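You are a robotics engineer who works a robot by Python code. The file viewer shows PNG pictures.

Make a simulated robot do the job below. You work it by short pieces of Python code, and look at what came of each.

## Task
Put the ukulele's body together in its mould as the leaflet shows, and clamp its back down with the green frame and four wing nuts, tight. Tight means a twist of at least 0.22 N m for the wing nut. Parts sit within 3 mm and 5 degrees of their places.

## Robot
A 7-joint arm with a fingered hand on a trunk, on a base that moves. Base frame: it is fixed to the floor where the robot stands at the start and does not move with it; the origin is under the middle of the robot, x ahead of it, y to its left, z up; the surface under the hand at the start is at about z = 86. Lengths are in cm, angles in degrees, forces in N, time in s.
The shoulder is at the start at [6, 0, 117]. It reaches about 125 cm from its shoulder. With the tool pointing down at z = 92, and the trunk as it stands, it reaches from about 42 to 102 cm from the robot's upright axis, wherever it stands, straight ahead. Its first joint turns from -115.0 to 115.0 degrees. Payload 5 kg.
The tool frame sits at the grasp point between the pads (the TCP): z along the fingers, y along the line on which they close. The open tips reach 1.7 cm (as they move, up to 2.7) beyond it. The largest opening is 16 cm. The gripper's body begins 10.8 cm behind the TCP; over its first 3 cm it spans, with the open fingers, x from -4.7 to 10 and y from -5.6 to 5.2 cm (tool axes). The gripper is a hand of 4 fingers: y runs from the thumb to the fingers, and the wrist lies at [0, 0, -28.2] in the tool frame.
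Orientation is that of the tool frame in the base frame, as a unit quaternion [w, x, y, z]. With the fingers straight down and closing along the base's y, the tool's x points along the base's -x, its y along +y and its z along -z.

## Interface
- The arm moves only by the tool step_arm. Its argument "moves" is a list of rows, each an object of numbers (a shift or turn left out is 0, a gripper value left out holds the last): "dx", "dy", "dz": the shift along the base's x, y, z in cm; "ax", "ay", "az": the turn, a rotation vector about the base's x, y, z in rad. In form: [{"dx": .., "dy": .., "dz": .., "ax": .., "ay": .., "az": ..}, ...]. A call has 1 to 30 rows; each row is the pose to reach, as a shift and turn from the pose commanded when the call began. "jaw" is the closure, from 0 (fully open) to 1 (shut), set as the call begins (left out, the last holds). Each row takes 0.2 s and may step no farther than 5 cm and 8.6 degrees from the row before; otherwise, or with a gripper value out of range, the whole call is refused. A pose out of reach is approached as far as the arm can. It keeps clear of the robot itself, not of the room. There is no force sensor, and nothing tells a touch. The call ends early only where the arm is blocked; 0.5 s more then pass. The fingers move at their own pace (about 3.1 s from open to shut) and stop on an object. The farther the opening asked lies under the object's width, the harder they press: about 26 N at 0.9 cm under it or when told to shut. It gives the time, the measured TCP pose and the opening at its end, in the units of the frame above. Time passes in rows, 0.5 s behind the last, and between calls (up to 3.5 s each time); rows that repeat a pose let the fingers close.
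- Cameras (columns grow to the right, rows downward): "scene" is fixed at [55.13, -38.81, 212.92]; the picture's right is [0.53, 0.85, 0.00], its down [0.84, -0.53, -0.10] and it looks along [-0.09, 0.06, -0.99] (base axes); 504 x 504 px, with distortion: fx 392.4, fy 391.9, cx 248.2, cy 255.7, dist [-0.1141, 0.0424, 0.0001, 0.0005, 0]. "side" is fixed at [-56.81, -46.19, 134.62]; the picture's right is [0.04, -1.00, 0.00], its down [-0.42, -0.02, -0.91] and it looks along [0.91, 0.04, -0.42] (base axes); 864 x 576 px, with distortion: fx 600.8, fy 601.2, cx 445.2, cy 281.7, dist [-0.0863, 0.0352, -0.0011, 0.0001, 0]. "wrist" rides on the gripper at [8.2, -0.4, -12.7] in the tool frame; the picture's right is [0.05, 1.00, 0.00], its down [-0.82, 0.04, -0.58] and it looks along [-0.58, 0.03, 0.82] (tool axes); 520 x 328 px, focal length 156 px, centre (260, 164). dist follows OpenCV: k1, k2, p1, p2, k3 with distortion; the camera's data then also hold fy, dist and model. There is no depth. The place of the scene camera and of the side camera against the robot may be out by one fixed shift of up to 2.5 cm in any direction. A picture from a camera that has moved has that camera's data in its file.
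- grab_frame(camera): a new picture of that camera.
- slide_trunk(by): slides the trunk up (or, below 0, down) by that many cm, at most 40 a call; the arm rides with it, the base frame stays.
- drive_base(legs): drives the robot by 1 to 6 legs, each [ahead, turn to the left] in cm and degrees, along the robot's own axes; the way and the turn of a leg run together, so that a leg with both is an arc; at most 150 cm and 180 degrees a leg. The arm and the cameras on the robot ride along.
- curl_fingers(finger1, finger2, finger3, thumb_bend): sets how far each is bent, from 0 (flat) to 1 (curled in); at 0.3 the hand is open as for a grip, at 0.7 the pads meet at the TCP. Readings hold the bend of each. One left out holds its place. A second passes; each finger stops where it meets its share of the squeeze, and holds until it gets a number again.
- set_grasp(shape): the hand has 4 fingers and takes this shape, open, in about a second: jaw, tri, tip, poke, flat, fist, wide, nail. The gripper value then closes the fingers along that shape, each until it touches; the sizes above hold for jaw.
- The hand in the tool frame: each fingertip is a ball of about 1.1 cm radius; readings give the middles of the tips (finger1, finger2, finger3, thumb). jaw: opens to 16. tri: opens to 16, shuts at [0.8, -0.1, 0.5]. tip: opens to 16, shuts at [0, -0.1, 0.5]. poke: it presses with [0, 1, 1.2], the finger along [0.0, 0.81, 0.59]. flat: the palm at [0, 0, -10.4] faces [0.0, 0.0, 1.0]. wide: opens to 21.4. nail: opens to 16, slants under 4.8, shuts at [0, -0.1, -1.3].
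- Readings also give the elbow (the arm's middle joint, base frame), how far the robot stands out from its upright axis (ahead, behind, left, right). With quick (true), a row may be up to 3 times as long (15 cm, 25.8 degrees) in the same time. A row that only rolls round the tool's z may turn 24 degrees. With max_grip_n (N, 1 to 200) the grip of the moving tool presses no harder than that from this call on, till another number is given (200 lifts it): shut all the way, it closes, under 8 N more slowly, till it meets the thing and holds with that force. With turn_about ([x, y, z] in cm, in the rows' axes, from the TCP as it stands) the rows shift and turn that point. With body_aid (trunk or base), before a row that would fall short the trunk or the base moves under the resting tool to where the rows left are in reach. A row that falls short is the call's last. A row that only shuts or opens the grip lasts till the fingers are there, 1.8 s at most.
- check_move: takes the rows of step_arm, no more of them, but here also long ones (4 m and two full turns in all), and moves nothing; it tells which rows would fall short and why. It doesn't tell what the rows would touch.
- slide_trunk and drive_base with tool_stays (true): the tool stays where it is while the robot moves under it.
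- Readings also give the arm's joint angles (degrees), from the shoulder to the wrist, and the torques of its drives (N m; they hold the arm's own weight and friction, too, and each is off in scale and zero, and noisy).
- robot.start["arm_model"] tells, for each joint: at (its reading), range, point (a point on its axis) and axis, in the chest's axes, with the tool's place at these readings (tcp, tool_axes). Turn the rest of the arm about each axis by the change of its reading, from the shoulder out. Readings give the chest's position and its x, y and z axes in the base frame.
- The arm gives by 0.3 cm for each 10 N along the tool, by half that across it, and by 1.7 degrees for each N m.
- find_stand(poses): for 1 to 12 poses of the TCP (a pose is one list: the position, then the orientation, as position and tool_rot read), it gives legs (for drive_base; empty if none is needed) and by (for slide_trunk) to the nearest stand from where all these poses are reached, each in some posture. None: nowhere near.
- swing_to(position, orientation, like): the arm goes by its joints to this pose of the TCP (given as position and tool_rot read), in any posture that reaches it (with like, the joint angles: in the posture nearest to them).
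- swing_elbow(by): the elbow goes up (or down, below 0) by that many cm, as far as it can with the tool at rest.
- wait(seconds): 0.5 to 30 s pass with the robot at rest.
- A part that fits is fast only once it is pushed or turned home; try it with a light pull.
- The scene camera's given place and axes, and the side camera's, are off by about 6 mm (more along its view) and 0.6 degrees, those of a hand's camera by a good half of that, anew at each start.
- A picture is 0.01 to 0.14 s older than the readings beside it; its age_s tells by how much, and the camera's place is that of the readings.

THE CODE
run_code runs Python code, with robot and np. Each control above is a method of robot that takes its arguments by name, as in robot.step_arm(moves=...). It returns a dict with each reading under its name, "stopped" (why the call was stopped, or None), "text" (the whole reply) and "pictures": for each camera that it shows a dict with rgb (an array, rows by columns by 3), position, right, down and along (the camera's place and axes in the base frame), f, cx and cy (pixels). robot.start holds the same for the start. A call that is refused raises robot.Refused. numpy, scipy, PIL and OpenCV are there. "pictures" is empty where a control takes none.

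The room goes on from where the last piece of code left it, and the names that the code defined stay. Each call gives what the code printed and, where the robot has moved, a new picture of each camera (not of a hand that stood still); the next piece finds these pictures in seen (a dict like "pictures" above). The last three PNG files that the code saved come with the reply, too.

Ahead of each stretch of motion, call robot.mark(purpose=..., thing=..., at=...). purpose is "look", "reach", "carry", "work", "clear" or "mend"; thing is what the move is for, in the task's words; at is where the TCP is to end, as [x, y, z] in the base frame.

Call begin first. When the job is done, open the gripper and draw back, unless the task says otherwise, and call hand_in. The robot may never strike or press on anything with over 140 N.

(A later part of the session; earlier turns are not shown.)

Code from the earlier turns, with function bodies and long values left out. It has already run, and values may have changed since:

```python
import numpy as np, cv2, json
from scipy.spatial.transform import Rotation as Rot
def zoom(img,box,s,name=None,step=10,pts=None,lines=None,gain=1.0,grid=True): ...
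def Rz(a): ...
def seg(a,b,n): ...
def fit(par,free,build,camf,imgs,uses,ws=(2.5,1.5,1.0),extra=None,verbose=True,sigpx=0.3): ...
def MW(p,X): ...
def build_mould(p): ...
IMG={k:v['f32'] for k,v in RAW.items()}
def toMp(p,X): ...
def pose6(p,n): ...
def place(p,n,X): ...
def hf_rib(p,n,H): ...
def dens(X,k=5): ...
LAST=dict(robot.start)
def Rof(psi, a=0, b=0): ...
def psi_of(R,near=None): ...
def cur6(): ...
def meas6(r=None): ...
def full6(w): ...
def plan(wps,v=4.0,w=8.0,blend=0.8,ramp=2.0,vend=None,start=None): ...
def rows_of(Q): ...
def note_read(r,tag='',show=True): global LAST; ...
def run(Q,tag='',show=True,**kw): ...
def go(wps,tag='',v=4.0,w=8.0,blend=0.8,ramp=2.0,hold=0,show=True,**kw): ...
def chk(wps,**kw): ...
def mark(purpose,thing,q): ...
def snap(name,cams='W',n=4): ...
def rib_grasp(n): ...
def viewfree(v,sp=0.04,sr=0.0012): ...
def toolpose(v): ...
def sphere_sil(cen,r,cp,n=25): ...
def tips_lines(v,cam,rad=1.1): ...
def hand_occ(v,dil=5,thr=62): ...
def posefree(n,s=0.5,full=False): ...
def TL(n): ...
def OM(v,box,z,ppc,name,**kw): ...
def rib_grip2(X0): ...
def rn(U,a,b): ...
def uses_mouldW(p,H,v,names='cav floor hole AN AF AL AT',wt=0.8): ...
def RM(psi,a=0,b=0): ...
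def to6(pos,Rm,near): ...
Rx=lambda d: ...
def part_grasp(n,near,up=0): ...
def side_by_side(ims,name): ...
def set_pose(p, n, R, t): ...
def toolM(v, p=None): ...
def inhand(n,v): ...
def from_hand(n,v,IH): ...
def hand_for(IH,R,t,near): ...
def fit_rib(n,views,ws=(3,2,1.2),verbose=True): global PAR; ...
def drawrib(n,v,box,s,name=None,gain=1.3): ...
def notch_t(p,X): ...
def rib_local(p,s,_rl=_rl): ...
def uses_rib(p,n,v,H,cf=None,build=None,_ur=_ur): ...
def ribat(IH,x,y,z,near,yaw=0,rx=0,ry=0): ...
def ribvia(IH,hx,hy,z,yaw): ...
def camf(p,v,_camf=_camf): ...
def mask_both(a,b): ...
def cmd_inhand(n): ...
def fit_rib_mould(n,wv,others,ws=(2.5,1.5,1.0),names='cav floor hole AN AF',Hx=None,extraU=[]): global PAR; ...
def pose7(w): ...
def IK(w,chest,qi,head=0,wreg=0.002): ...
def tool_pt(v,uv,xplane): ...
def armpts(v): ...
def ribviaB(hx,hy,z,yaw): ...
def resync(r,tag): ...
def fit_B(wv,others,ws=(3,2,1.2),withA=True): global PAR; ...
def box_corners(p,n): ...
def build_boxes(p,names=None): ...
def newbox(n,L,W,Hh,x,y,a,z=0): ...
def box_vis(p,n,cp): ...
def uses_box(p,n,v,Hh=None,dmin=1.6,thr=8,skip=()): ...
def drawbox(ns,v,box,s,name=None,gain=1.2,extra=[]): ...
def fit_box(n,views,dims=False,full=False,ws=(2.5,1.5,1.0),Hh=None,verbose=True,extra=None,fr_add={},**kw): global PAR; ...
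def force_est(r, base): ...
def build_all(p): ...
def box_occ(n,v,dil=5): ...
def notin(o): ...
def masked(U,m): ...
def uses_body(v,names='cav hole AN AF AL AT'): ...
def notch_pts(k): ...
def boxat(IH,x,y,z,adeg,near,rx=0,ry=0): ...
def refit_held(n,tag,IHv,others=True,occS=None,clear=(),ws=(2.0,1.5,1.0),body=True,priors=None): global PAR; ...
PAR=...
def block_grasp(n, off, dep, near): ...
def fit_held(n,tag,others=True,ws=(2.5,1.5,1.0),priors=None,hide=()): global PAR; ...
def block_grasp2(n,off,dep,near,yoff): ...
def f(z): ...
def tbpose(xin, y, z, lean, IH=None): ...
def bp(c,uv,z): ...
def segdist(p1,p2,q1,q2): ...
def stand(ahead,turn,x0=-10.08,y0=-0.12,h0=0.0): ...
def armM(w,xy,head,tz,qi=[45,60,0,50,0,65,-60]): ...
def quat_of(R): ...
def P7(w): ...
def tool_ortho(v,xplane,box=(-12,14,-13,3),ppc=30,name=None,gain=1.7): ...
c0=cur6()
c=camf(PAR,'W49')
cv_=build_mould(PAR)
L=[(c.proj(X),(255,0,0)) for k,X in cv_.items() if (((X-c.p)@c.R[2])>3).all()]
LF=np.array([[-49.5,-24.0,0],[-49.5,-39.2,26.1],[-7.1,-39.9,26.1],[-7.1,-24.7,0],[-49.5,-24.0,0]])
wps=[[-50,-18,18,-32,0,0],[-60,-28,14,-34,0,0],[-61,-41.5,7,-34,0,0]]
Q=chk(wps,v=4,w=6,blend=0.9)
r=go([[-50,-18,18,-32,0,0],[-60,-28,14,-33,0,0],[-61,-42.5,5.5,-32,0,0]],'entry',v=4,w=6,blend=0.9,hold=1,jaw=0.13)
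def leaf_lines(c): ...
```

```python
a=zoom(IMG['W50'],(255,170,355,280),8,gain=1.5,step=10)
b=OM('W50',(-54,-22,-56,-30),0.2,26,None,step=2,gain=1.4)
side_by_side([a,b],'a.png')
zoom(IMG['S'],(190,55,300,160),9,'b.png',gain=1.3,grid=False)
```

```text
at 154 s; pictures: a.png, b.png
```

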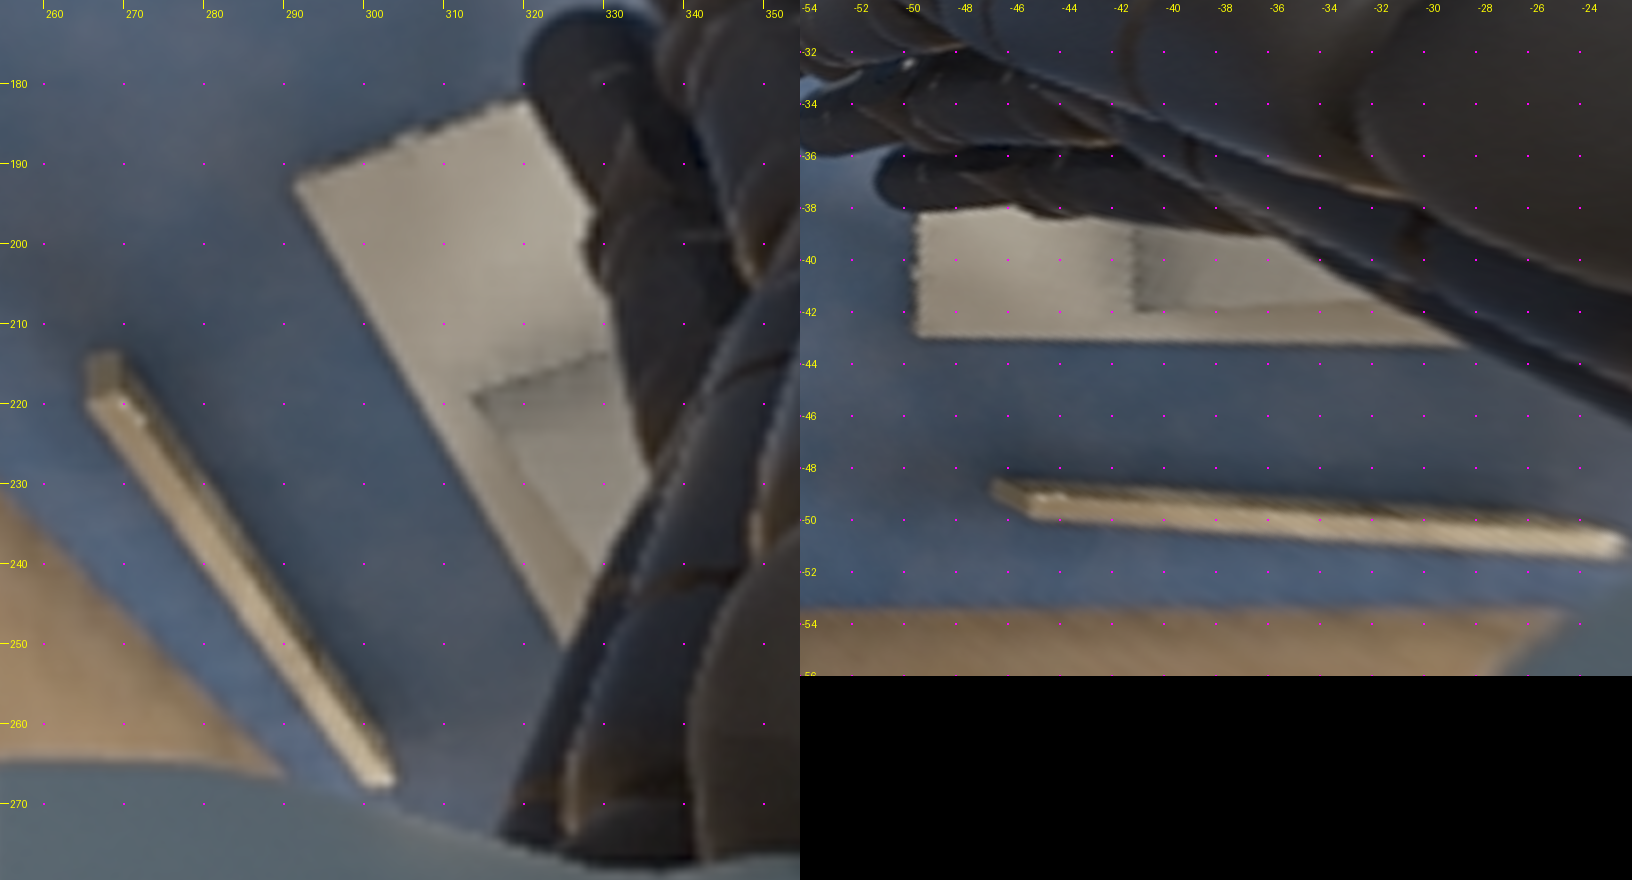

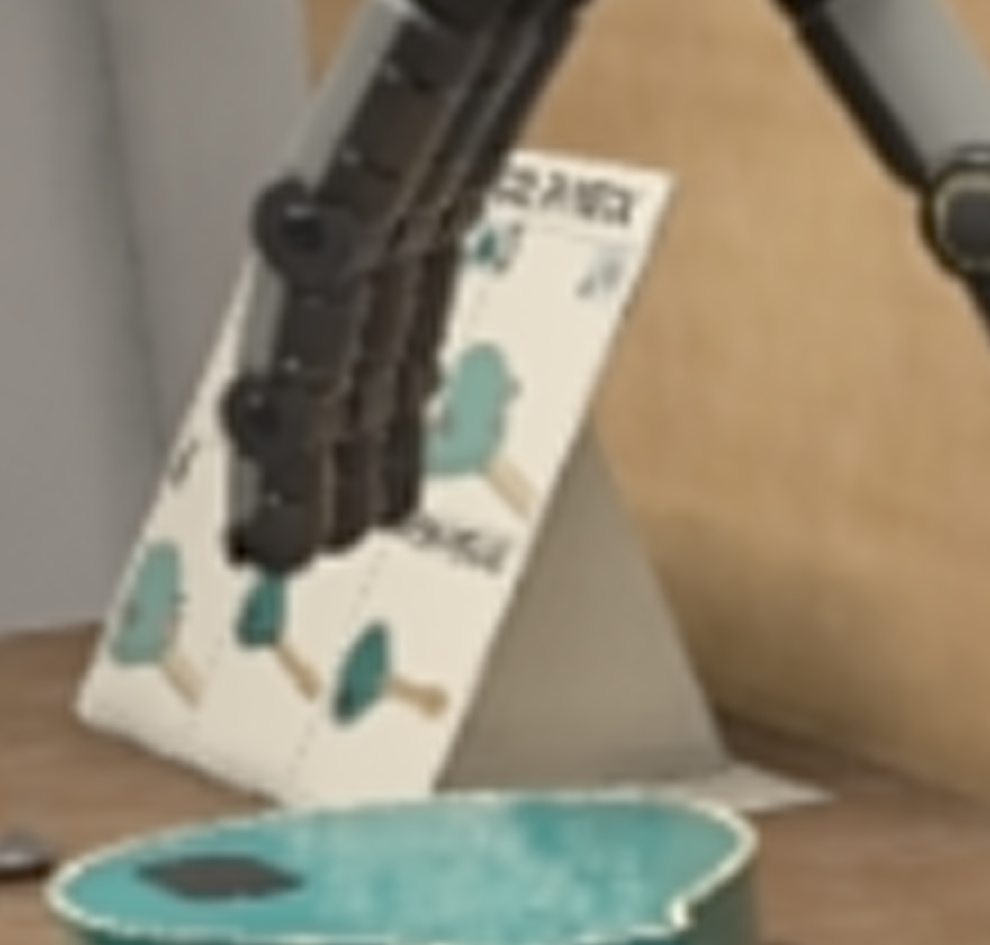

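```python
ims=[tool_ortho(v,4.0,(-1,11,-12,3),38) for v in ('W50','W47','W11','W5')]
side_by_side(ims,'a.png')
c=camf(PAR,'W50')
def onplane(v,uv,axis,val):
    c=camf(PAR,v); o=toMp(PAR,c.p); d=Rz(PAR['mth']).T@c.ray(np.array(uv,float)); return o+d*(val-o[axis])/d[axis]
print('cam',toMp(PAR,c.p))
fb=onplane('W50',(313,219.2),2,0.2); print('fin base',fb,onplane('W50',(330,213.3),2,0.2))
print('fin edge',[onplane('W50',uv,0,fb[0]).round(2) for uv in ((318,227),(328.5,240.5))])
print('foot',[onplane('W50',uv,2,0.2).round(2) for uv in ((291,192.5),(324.5,250),(320,182))])
print('wall',[onplane('W50',uv,2,0).round(2) for uv in ((255,230.5),(290,266))])
meas=fit_box('lb',['W50'],ws=(2,1.5,1.0))
print(toMp(PAR,place(PAR,'lb',box_corners(PAR,'lb')))[:4].round(2))
drawbox(['lb'],'W50',(255,200,315,275),11,'b.png')
```

```text
cam [-67.79  -38.538  18.038]
fin base [-41.048 -42.066   0.2  ] [-41.237 -38.864   0.2  ]
fin edge [array([-41.05, -41.66,   1.93]), array([-41.05, -40.77,   4.59])]
foot [array([-49.49, -42.96,   0.2 ]), array([-28.74, -43.36,   0.2 ]), array([-49.43, -38.25,   0.2 ])]
wall [array([-42.83, -53.47,   0.  ]), array([-24.44, -53.57,   0.  ])]
{'lbx': (-35.231, 0.998), 'lby': (-49.665, 0.072), 'lba': (-0.07, 0.003)}
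[[-46.08 -49.33   0.  ]
 [-24.44 -50.84   0.  ]
 [-46.02 -48.49   0.  ]
 [-24.38 -50.     0.  ]]
at 154 s; pictures: a.png, b.png
```

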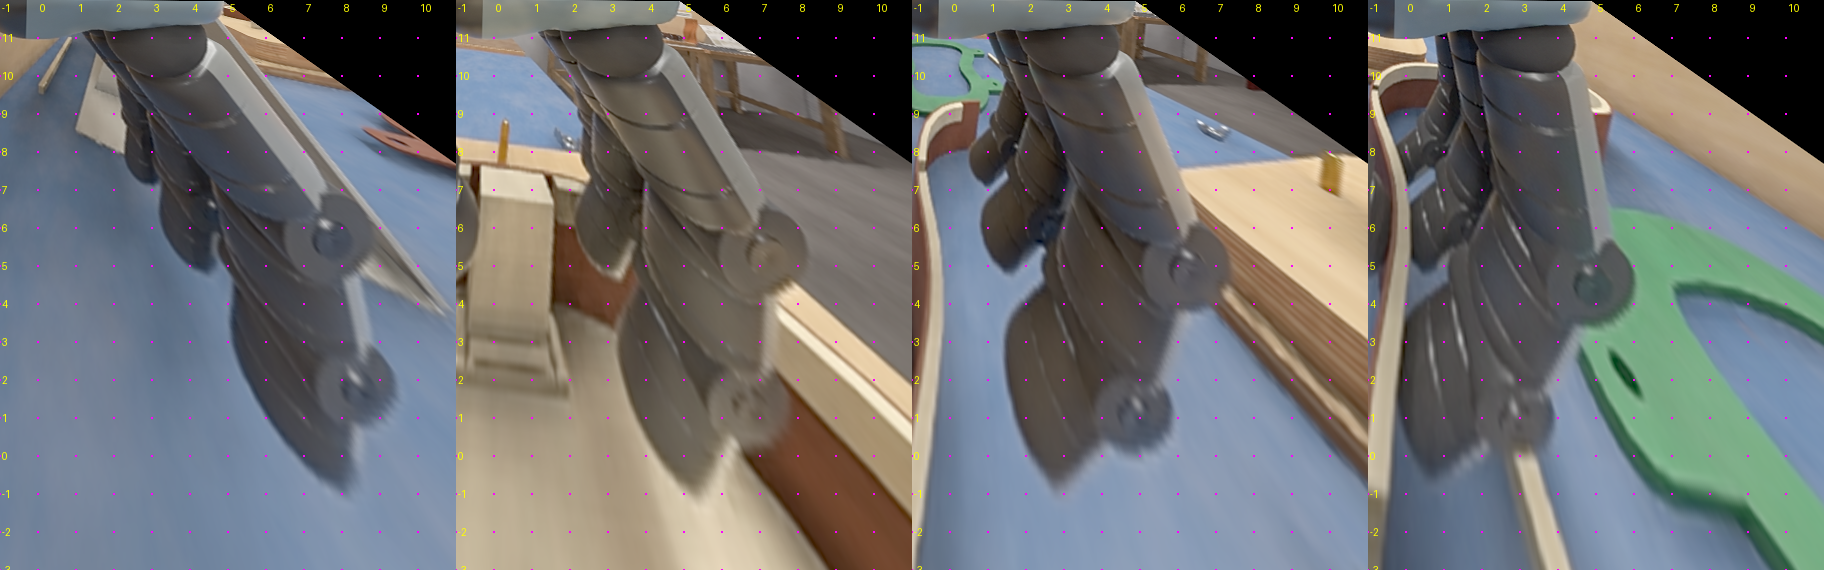

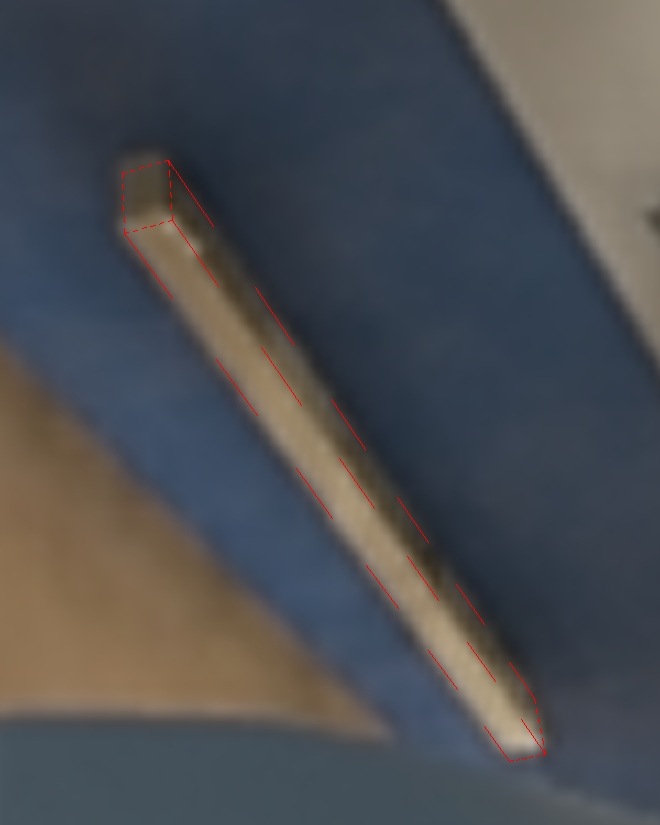

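```python
mark('reach','long brace',[-42.9,-44.5,2.3])
wps=[[-61,-42.6,5.2,-120,0,0],[-59.5,-43.3,4.6,-165,0,0],[-55,-44.1,4.1,-178,0,0],[-49,-44.2,3.9,-178,0,0]]
Q=plan(wps,v=2.2,w=8.2,blend=0.7); print(Q.round(1)[-14:])
Q=np.vstack([Q,Q[-1:]])
r=run(Q,'behind leaflet',jaw=0.32); print(r['fingertips'])
snap('51','WS'); hand_occ('W51'); viewfree('W51')
drawbox(['lb'],'W51',(0,0,520,328),2.8,'a.png',extra=leaf_lines(camf(PAR,'W51')))
print(toolM('W51')[1])
```

```text
[[ -61.   -42.6    5.3 -105.1    0.     0. ]
 [ -61.   -42.6    5.2 -113.2    0.     0. ]
 [ -60.9  -42.6    5.2 -121.3    0.     0. ]
 [ -60.7  -42.7    5.1 -129.5    0.     0. ]
 [ -60.4  -42.9    5.  -137.6    0.     0. ]
 [ -60.1  -43.     4.9 -145.7    0.     0. ]
 [ -59.9  -43.1    4.7 -153.8    0.     0. ]
 [ -59.3  -43.3    4.6 -162.     0.     0. ]
 [ -57.7  -43.6    4.4 -169.9    0.     0. ]
 [ -55.5  -43.9    4.2 -175.4    0.     0. ]
 [ -53.4  -44.1    4.1 -177.7    0.     0. ]
 [ -51.2  -44.2    4.  -178.     0.     0. ]
 [ -49.5  -44.2    3.9 -178.     0.     0. ]
 [ -49.   -44.2    3.9 -178.     0.     0. ]]
behind leaflet t158.7 M [ -48.68  -44.22    3.77 -178.01    0.      0.  ] err [ 0.32 -0.02 -0.13 -0.01  0.    0.  ] gap 10.79 q [24.3, 56.3, -0.9, 68.9, 0.8, 54.7, -24.0] tau [-0.4, -48.06, -0.09, -12.12, -0.57, 0.24, 0.42] 
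[[3.02, 6.41, 0.62], [-0.02, 6.34, 0.69], [-2.98, 6.47, 0.73], [0.04, -6.74, 0.4]]
[-48.661 -44.348   3.791]
at 159 s; pictures: scene, wrist, side, a.png
```

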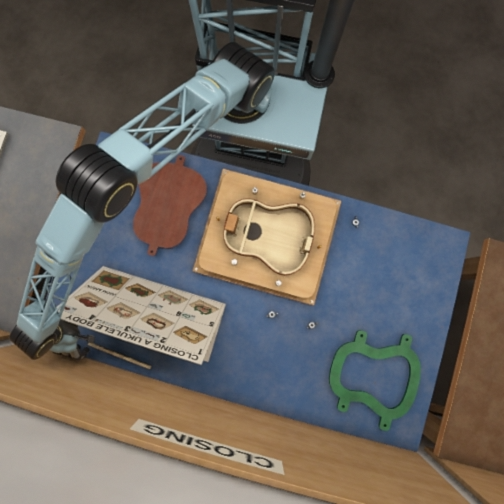

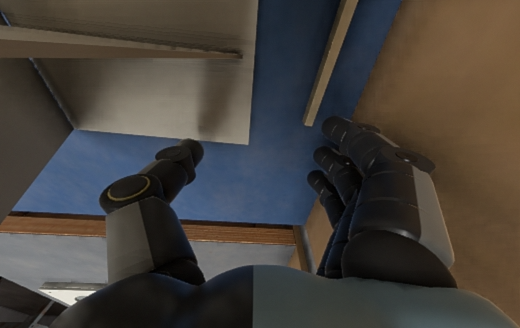

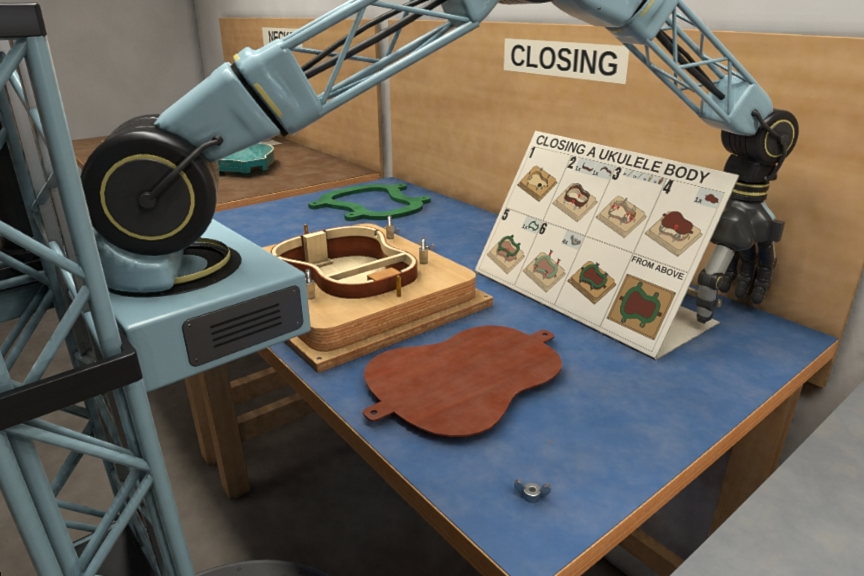

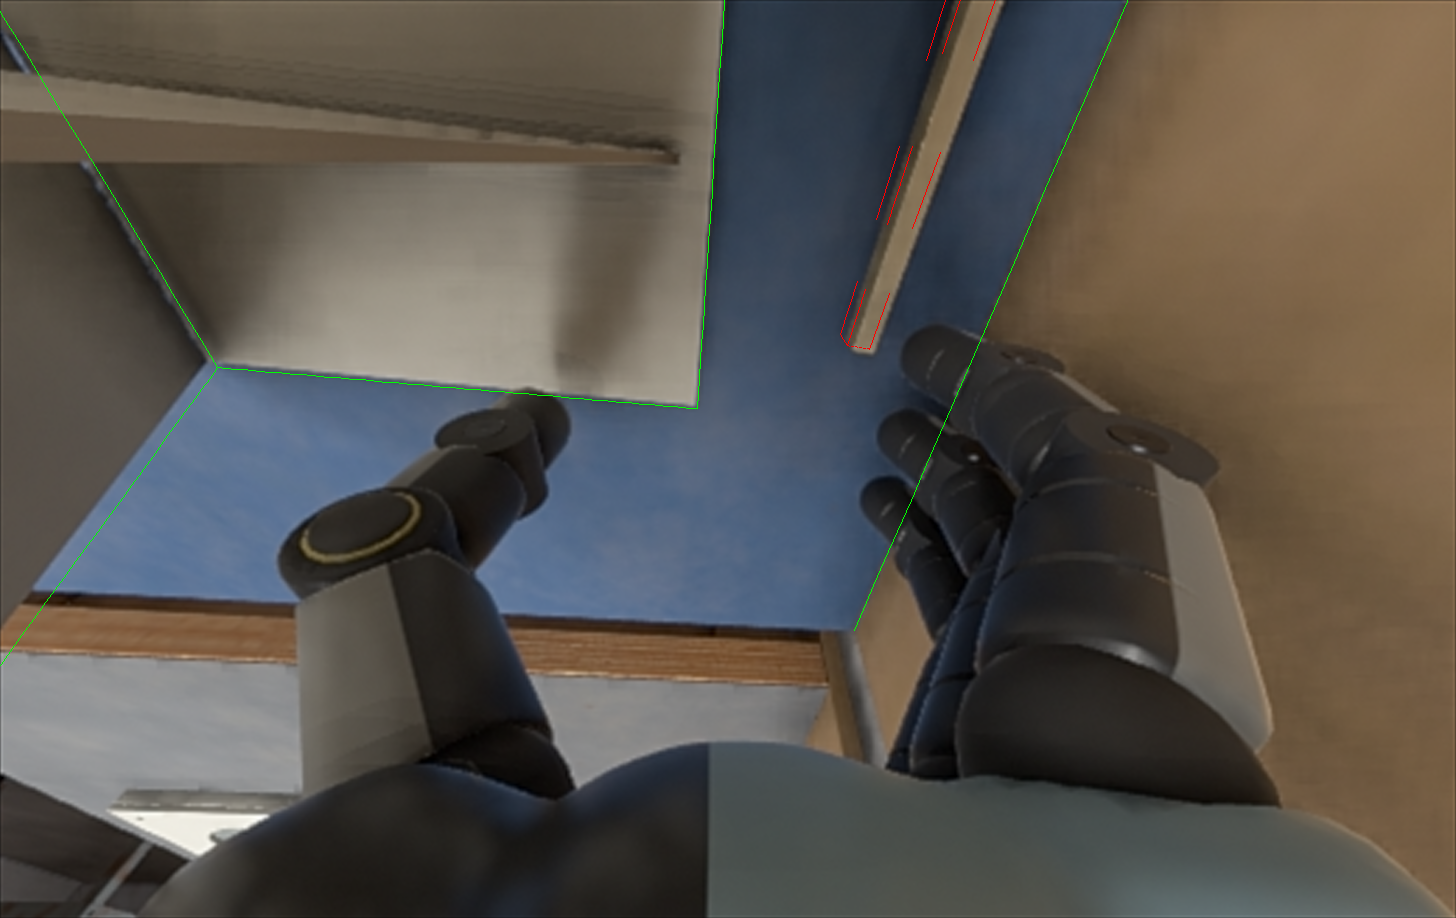

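```python
PAR['lby']-=0.28; PAR['lbx']-=0.15
meas=fit_box('lb',['W51'],ws=(2,1.5,1.0),dmin=1.3)
print(toMp(PAR,place(PAR,'lb',box_corners(PAR,'lb')))[:4].round(2))
print('fin',[onplane('W51',uv,2,0.2).round(2) for uv in ((242,55),(242,58),(12,25))],[onplane('W51',uv,0,-41.3).round(2) for uv in ((150,57.5),(60,57.5),(1,57.5))])
print('wall',[onplane('W51',uv,2,0).round(2) for uv in ((402,1),(355,112))])
c=camf(PAR,'W51')
drawbox(['lb'],'W51',(160,0,440,200),5,'a.png',extra=[(l,(0,255,0)) for l in tips_lines('W51',c,1.0)],gain=1.5)
Rt,tt=toolM('W51'); print((np.array(LAST['fingertips'])@Rt.T+tt).round(2))
```

```text
{'lbx': (-35.377, 0.019), 'lby': (-49.869, 0.013), 'lba': (-0.069, 0.002)}
[[-46.22 -49.54   0.  ]
 [-24.59 -51.04   0.  ]
 [-46.17 -48.7    0.  ]
 [-24.53 -50.2    0.  ]]
fin [array([-40.9 , -42.22,   0.2 ]), array([-41.12, -42.22,   0.2 ]), array([-40.53, -24.32,   0.2 ])] [array([-41.3 , -38.05,   6.59]), array([-41.3 , -37.13,  10.14]), array([-41.3 , -36.83,  11.34])]
wall [array([-36.61, -53.91,   0.  ]), array([-44.77, -54.03,   0.  ])]
[[-45.42 -50.65   3.17]
 [-48.46 -50.68   3.1 ]
 [-51.42 -50.92   3.07]
 [-48.85 -37.61   3.39]]
at 159 s; pictures: a.png
```

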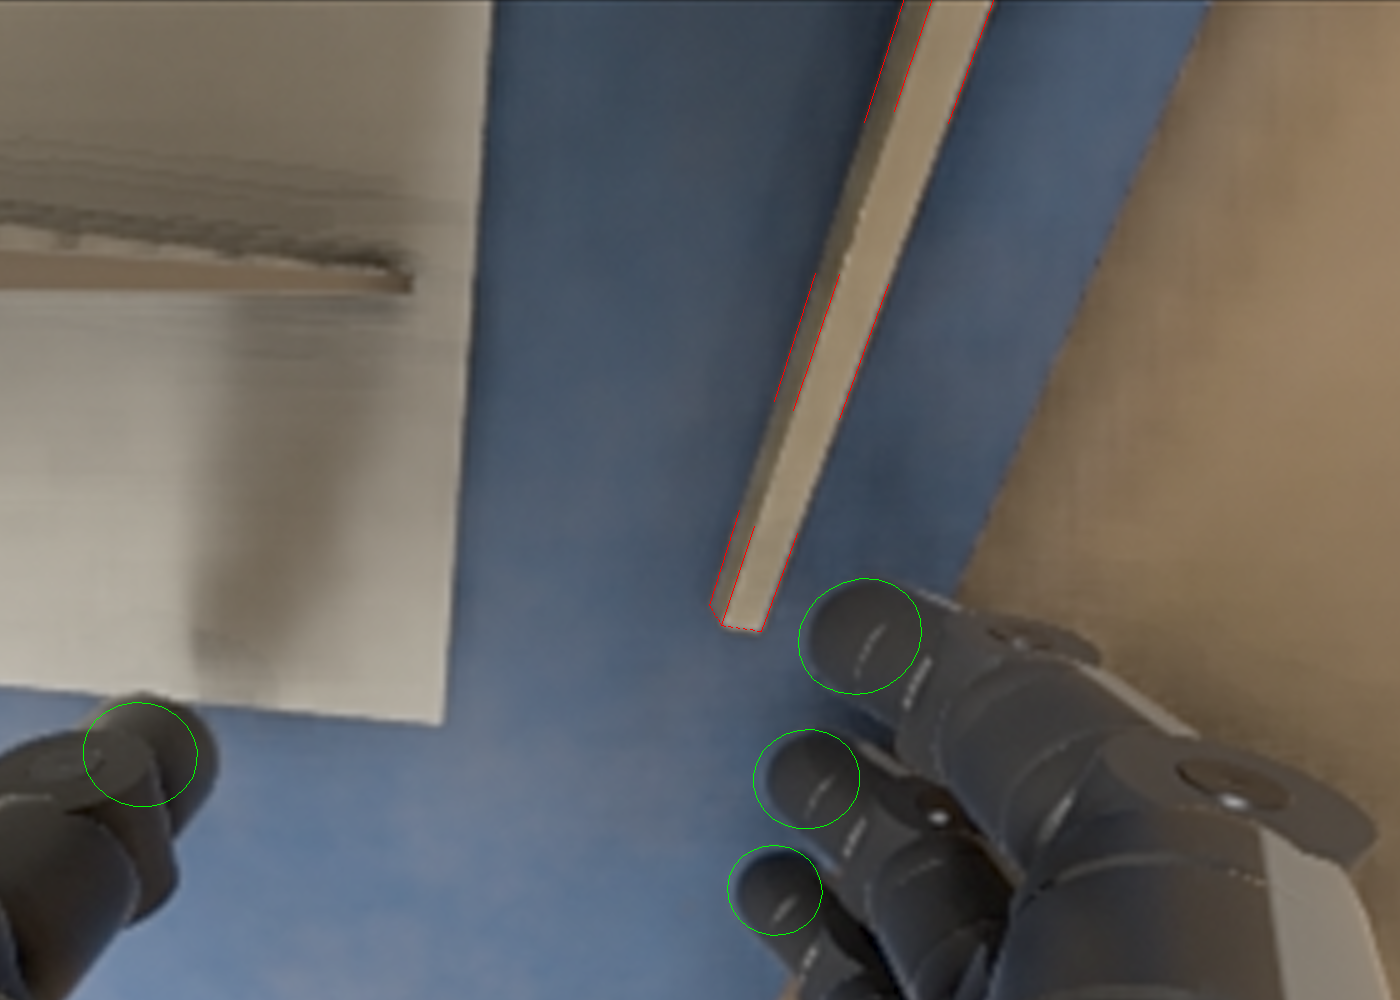

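```python
c0=cur6(); b51=LAST
t1=c0+[6.1,-0.3,-1.45,0,1.2,0]
r=go([list(c0+[5.2,-0.3,-0.15,0,0.8,0]),list(t1)],'by brace',v=1.5,w=3,blend=0.5,hold=1)
print(force_est(r,b51).round(1))
snap('52','W'); hand_occ('W52'); viewfree('W52')
Rt,tt=toolM('W52'); print(tt,(np.array(LAST['fingertips'])@Rt.T+tt).round(2))
c=camf(PAR,'W52')
drawbox(['lb'],'W52',(160,0,440,200),5,'a.png',extra=[(l,(0,255,0)) for l in tips_lines('W52',c,1.0)],gain=1.5)
```

```text
by brace t160.4 M [ -42.78  -44.55    2.32 -178.12    1.49    0.07] err [ 0.12 -0.05 -0.13 -0.12  0.29  0.07] gap 10.79 q [20.1, 56.1, -1.2, 71.5, 0.6, 53.9, -19.7] tau [-0.46, -49.0, -0.25, -12.13, -0.6, 0.4, 0.22] 
[ 0.6 -0.2 -1.2]
[-42.669 -44.514   2.434] [[-39.43 -50.8    1.65]
 [-42.47 -50.83   1.58]
 [-45.43 -51.06   1.54]
 [-42.86 -37.77   2.21]]
at 160 s; pictures: scene, wrist, side, a.png
```

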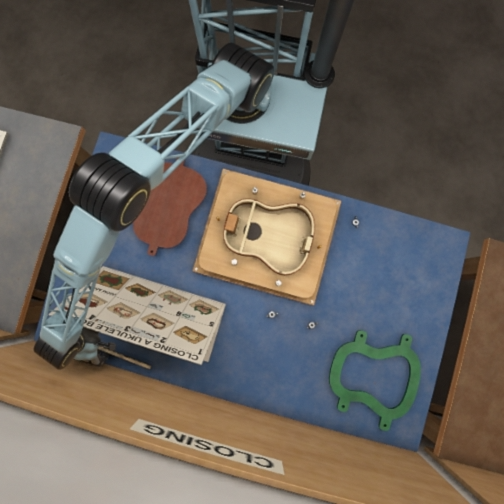

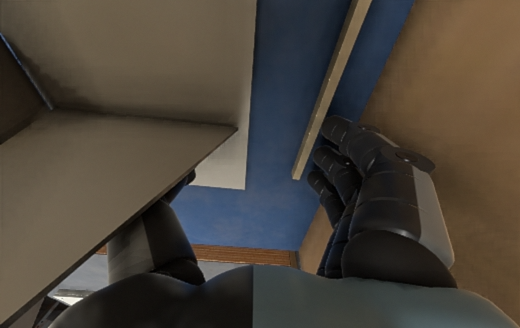

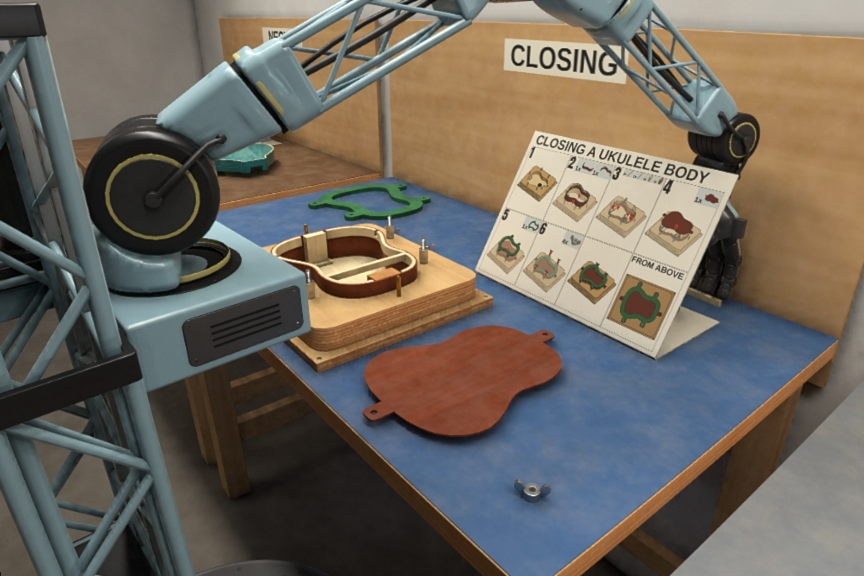

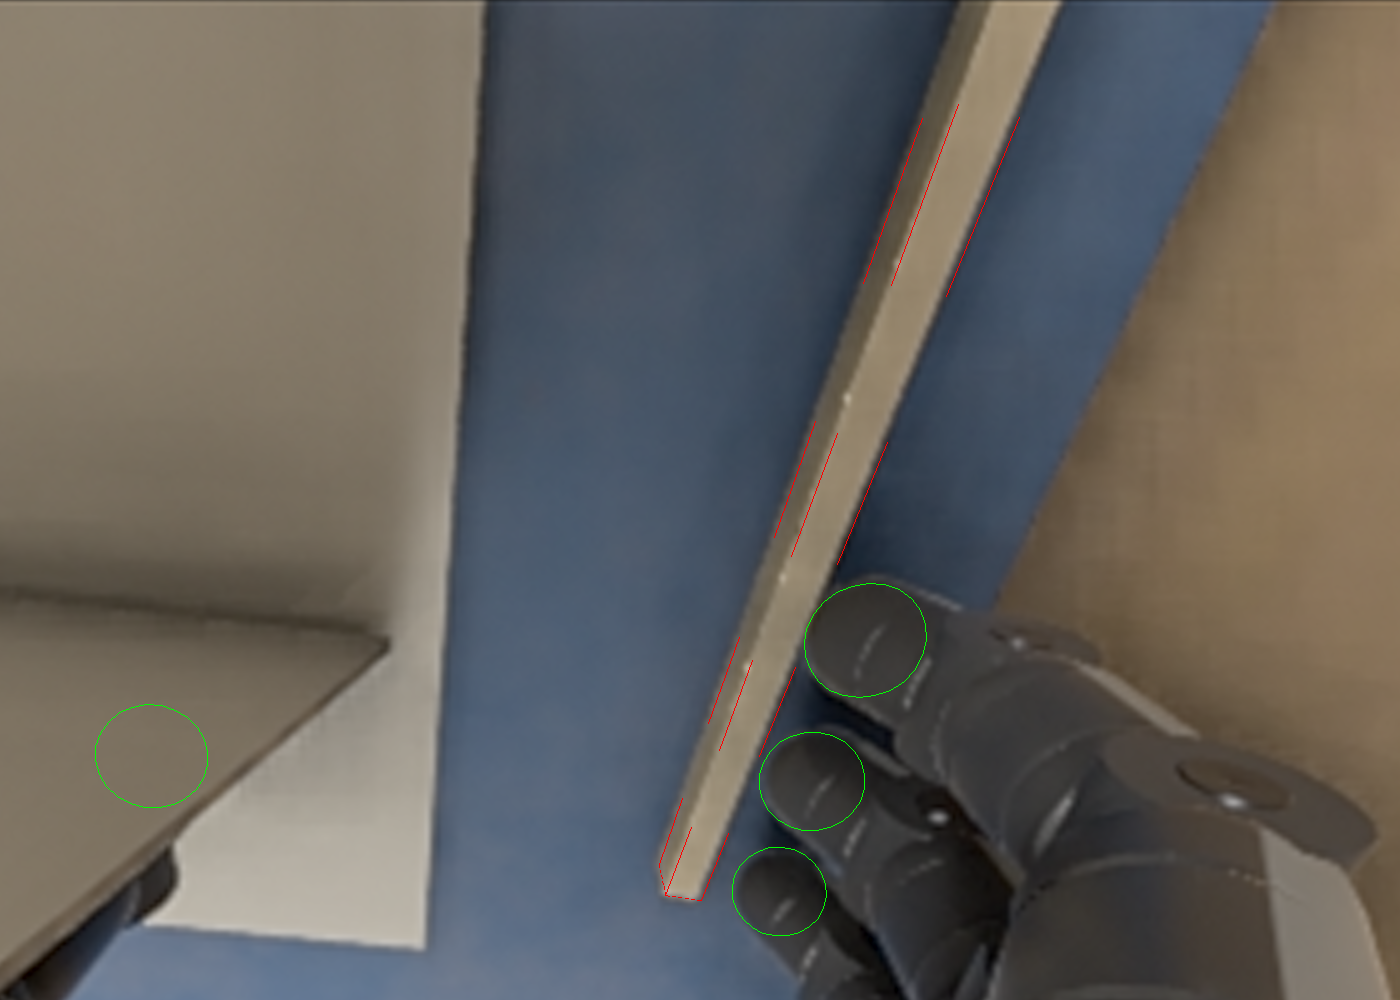

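```python
mark('work','long brace',[-44,-45.6,2.1])
c0=cur6()
r=run(np.array([c0+[-0.25,0,0,0,0,0],c0+[-0.4,0,0,0,0,0]]),'sweep1',jaw=0.385); print(r['fingertips'])
snap('53','W'); hand_occ('W53'); viewfree('W53')
a=drawbox(['lb'],'W52',(280,0,400,190),5,gain=1.5)
b=drawbox(['lb'],'W53',(280,0,400,190),5,gain=1.5)
side_by_side([a,b],'a.png')
def lbfit(v,free=('y','a','rx'),ws=(2.5,1.5,1.0),n='lb',**kw):
    global PAR
    for w in ws:
        U=uses_box(PAR,n,v,dmin=1.2,thr=5)
        fr={n+k:(PAR[n+k],{'x':.5,'y':.5,'z':.3,'a':.1,'rx':.4,'ry':.05}[k]) for k in free}
        PAR,sd,meas=fit(PAR,fr,lambda p:build_boxes(p,[n]),camf,IMG,U,ws=(w,),verbose=False)
    print(v,{k:round(PAR[n+k],3) for k in 'xyz'},np.degrees([PAR[n+'a'],PAR[n+'rx'],PAR[n+'ry']]).round(2)); return meas
for v in ('W51','W52'): lbfit(v,('x','y','a','rx'))
```

```text
sweep1 t161.3 M [ -43.18  -44.63    2.48 -178.12    1.49    0.07] err [ 0.12 -0.13  0.03 -0.12  0.29  0.07] gap 9.99 q [20.3, 56.2, -1.2, 71.1, 0.6, 54.1, -20.0] tau [-1.8, -46.88, -0.12, -11.72, -0.59, 0.3, 0.16] 
[[2.99, 5.97, 0.6], [0.11, 6.0, 0.56], [-2.99, 6.04, 0.58], [-0.07, -6.1, 0.39]]
W51 {'x': np.float64(-35.378), 'y': np.float64(-49.876), 'z': 0} [-3.96 -0.64  0.  ]
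W52 {'x': np.float64(-35.341), 'y': np.float64(-49.808), 'z': 0} [-4.11 -0.41  0.  ]
at 162 s; pictures: scene, wrist, side, a.png
```

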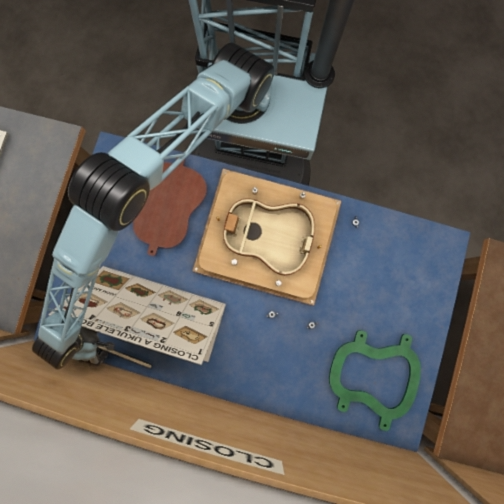

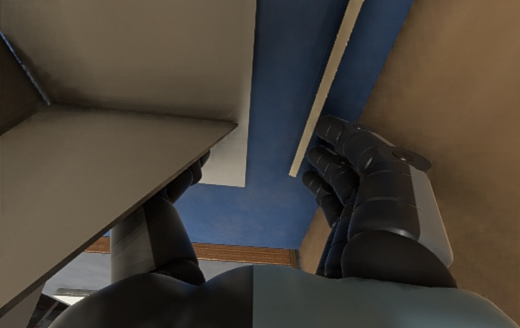

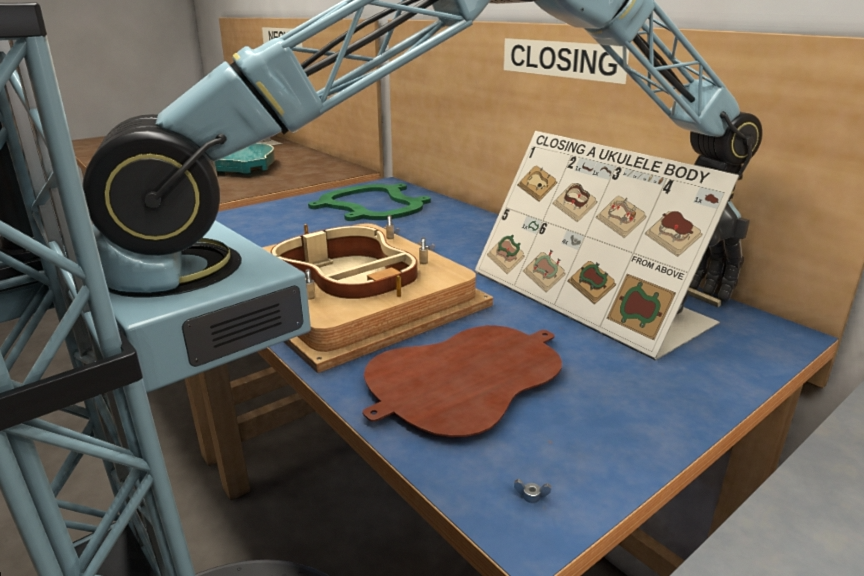

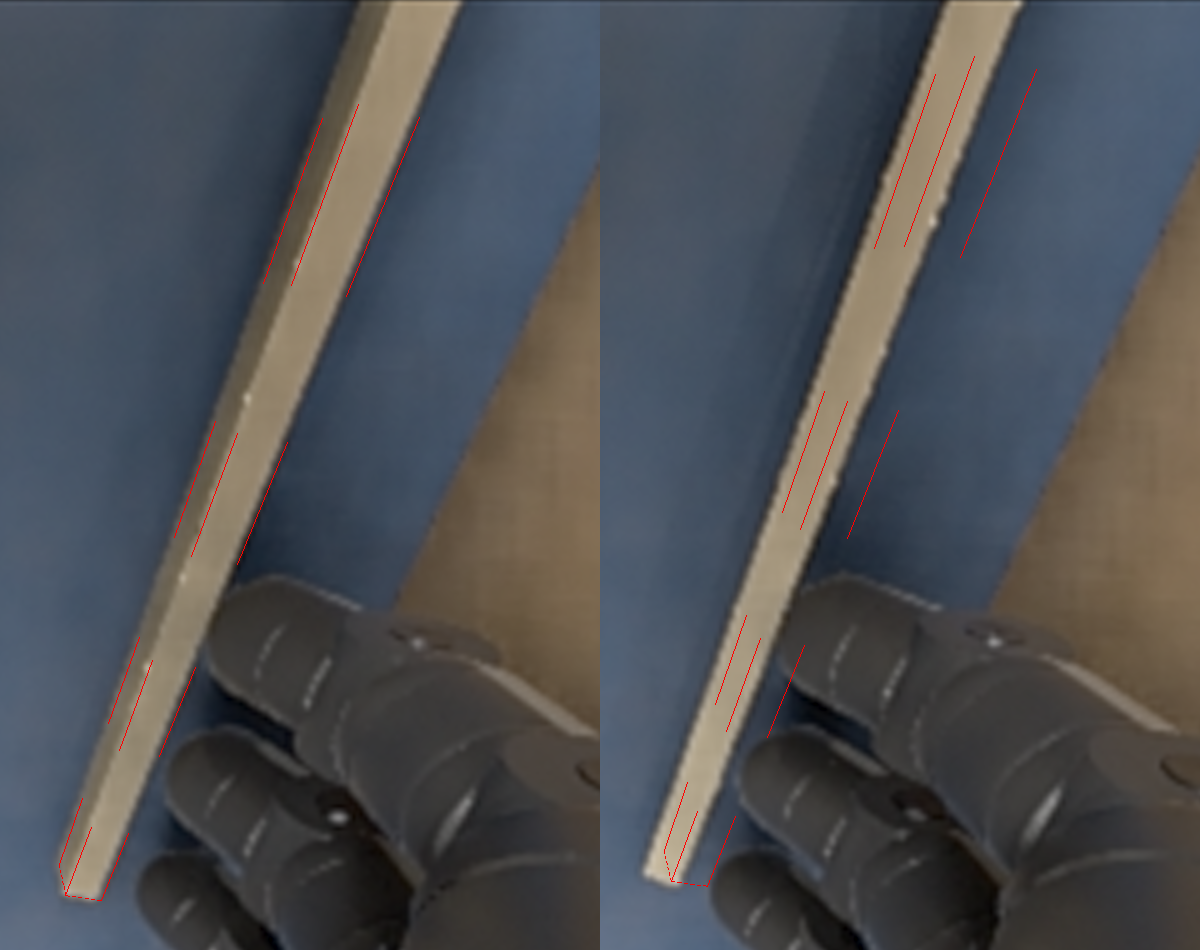

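```python
P52={k:PAR[k] for k in PAR if k.startswith('lb')}
R0,t0=pose6(PAR,'lb'); th=np.radians(22); piv=t0+R0@np.array([0,PAR['lbW']/2,0]); R1=R0@Rot.from_rotvec([-th,0,0]).as_matrix()
set_pose(PAR,'lb',R1,piv-R1@np.array([0,PAR['lbW']/2,0]))
Rt,tt=toolM('W53'); print(tt,(np.array(LAST['fingertips'])@Rt.T+tt).round(2))
a=drawbox(['lb'],'W53',(280,0,400,190),5,gain=1.5)
PAR.update(P52)
mark('mend','long brace',[-43.3,-44.6,2.9])
c0=cur6()
r=run(np.array([c0,c0,c0+[0,0,0.25,-1,0,0],c0+[-0.05,0,0.5,-2.5,0,0],c0+[-0.15,0,0.45,-2.5,0,0],c0+[-0.15,0,0.45,-2.5,0,0]]),'back off',jaw=0.32); print(r['fingertips'])
snap('54','W'); hand_occ('W54'); viewfree('W54')
lbfit('W54',('x','y','a','rx'))
Rt,tt=toolM('W54'); print(tt,(np.array(LAST['fingertips'])@Rt.T+tt).round(2))
b=drawbox(['lb'],'W54',(280,0,400,190),5,gain=1.5)
side_by_side([a,b],'a.png')
```

```text
[-43.115 -44.496   2.409] [[-39.94 -50.35   1.66]
 [-42.81 -50.47   1.7 ]
 [-45.91 -50.61   1.67]
 [-43.38 -38.39   2.17]]
back off t163.7 M [ -43.31  -44.59    3.12 -180.44    1.53    0.15] err [ 0.14 -0.09  0.22  0.06  0.33  0.15] gap 10.76 q [20.2, 55.9, -1.7, 71.0, 1.2, 54.6, -18.2] tau [-0.09, -47.07, -0.25, -12.35, -0.73, 0.4, 0.14] 
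[[3.01, 6.56, 0.64], [0.02, 6.45, 0.61], [-2.96, 6.44, 0.67], [0.0, -6.73, 0.45]]
W54 {'x': np.float64(-35.275), 'y': np.float64(-49.738), 'z': 0} [-4.37 -0.27  0.  ]
[-43.143 -44.51    3.027] [[-40.19 -51.08   2.22]
 [-43.18 -50.94   2.25]
 [-46.16 -50.9    2.19]
 [-43.08 -37.77   2.75]]
at 164 s; pictures: scene, wrist, side, a.png
```

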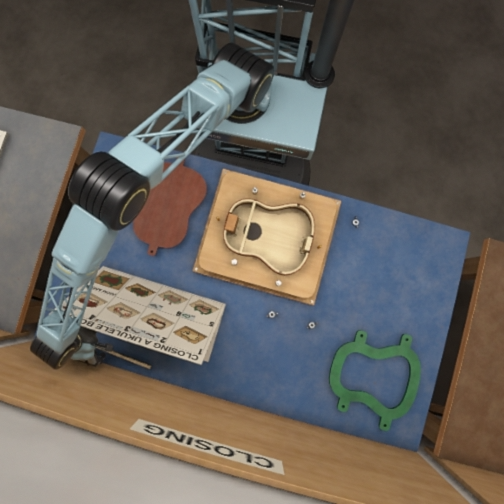

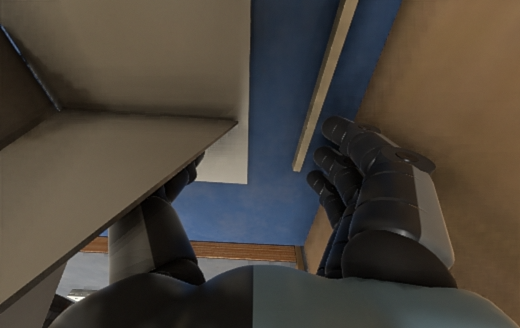

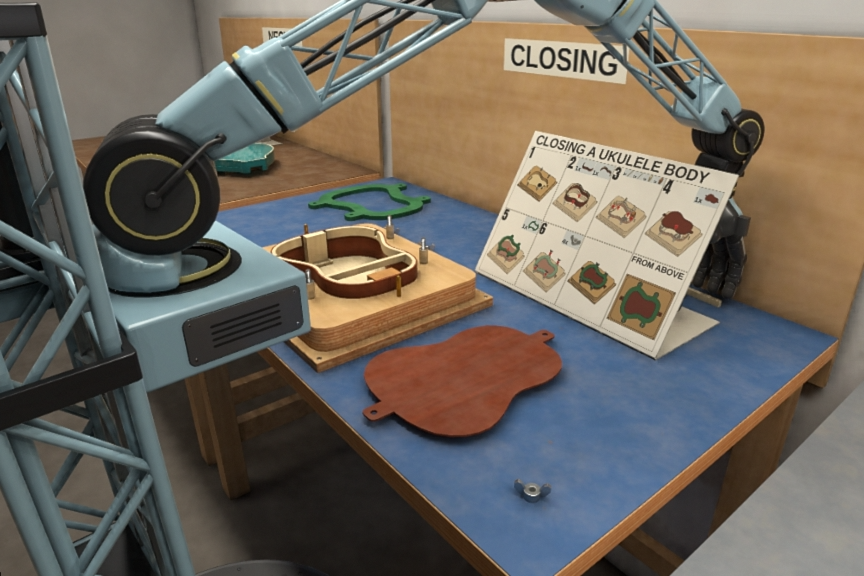

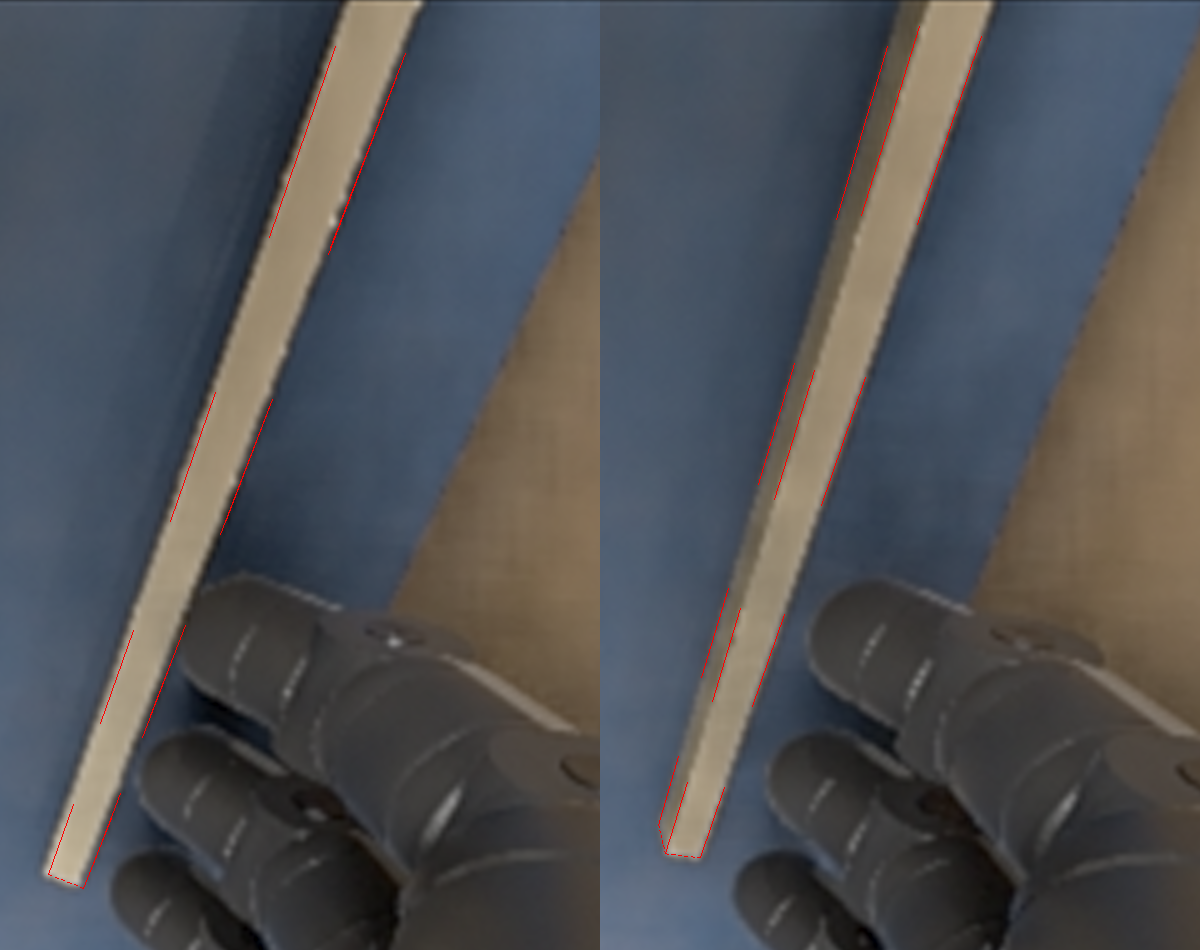

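```python
mark('work','long brace',[-43.8,-45.6,2.6])
c0=cur6(); b54=LAST
r=run(np.array([c0+[-0.1,0,-0.05,0,0,0],c0+[-0.2,0,-0.08,0,0,0],c0+[-0.25,0,-0.08,0,0,0]]),'hook',jaw=0.485); print(r['fingertips'])
snap('55','W'); hand_occ('W55'); viewfree('W55')
b=drawbox(['lb'],'W55',(260,0,380,190),5,gain=1.5)
lbfit('W55',('x','y','a','rx'))
Rt,tt=toolM('W55'); print(tt,(np.array(LAST['fingertips'])@Rt.T+tt).round(2))
a=drawbox(['lb'],'W55',(260,0,380,190),5,gain=1.5)
side_by_side([b,a],'a.png')
```

```text
hook t164.8 M [ -43.63  -44.57    2.82 -180.44    1.53    0.15] err [ 0.07 -0.07 -0.    0.06  0.33  0.15] gap 8.94 q [20.4, 56.1, -1.7, 70.8, 1.1, 54.5, -18.4] tau [-0.61, -47.85, -0.18, -11.45, -0.76, 0.32, 0.31] 
[[3.01, 5.25, 0.63], [0.02, 5.36, 0.61], [-3.02, 5.41, 0.62], [0.02, -5.95, 0.45]]
W55 {'x': np.float64(-35.474), 'y': np.float64(-49.883), 'z': 0} [ -5.48 -16.9    0.  ]
[-43.563 -44.485   2.851] [[-40.6  -49.74   2.09]
 [-43.59 -49.83   2.11]
 [-46.63 -49.85   2.1 ]
 [-43.5  -38.53   2.55]]
at 165 s; pictures: scene, wrist, side, a.png
```

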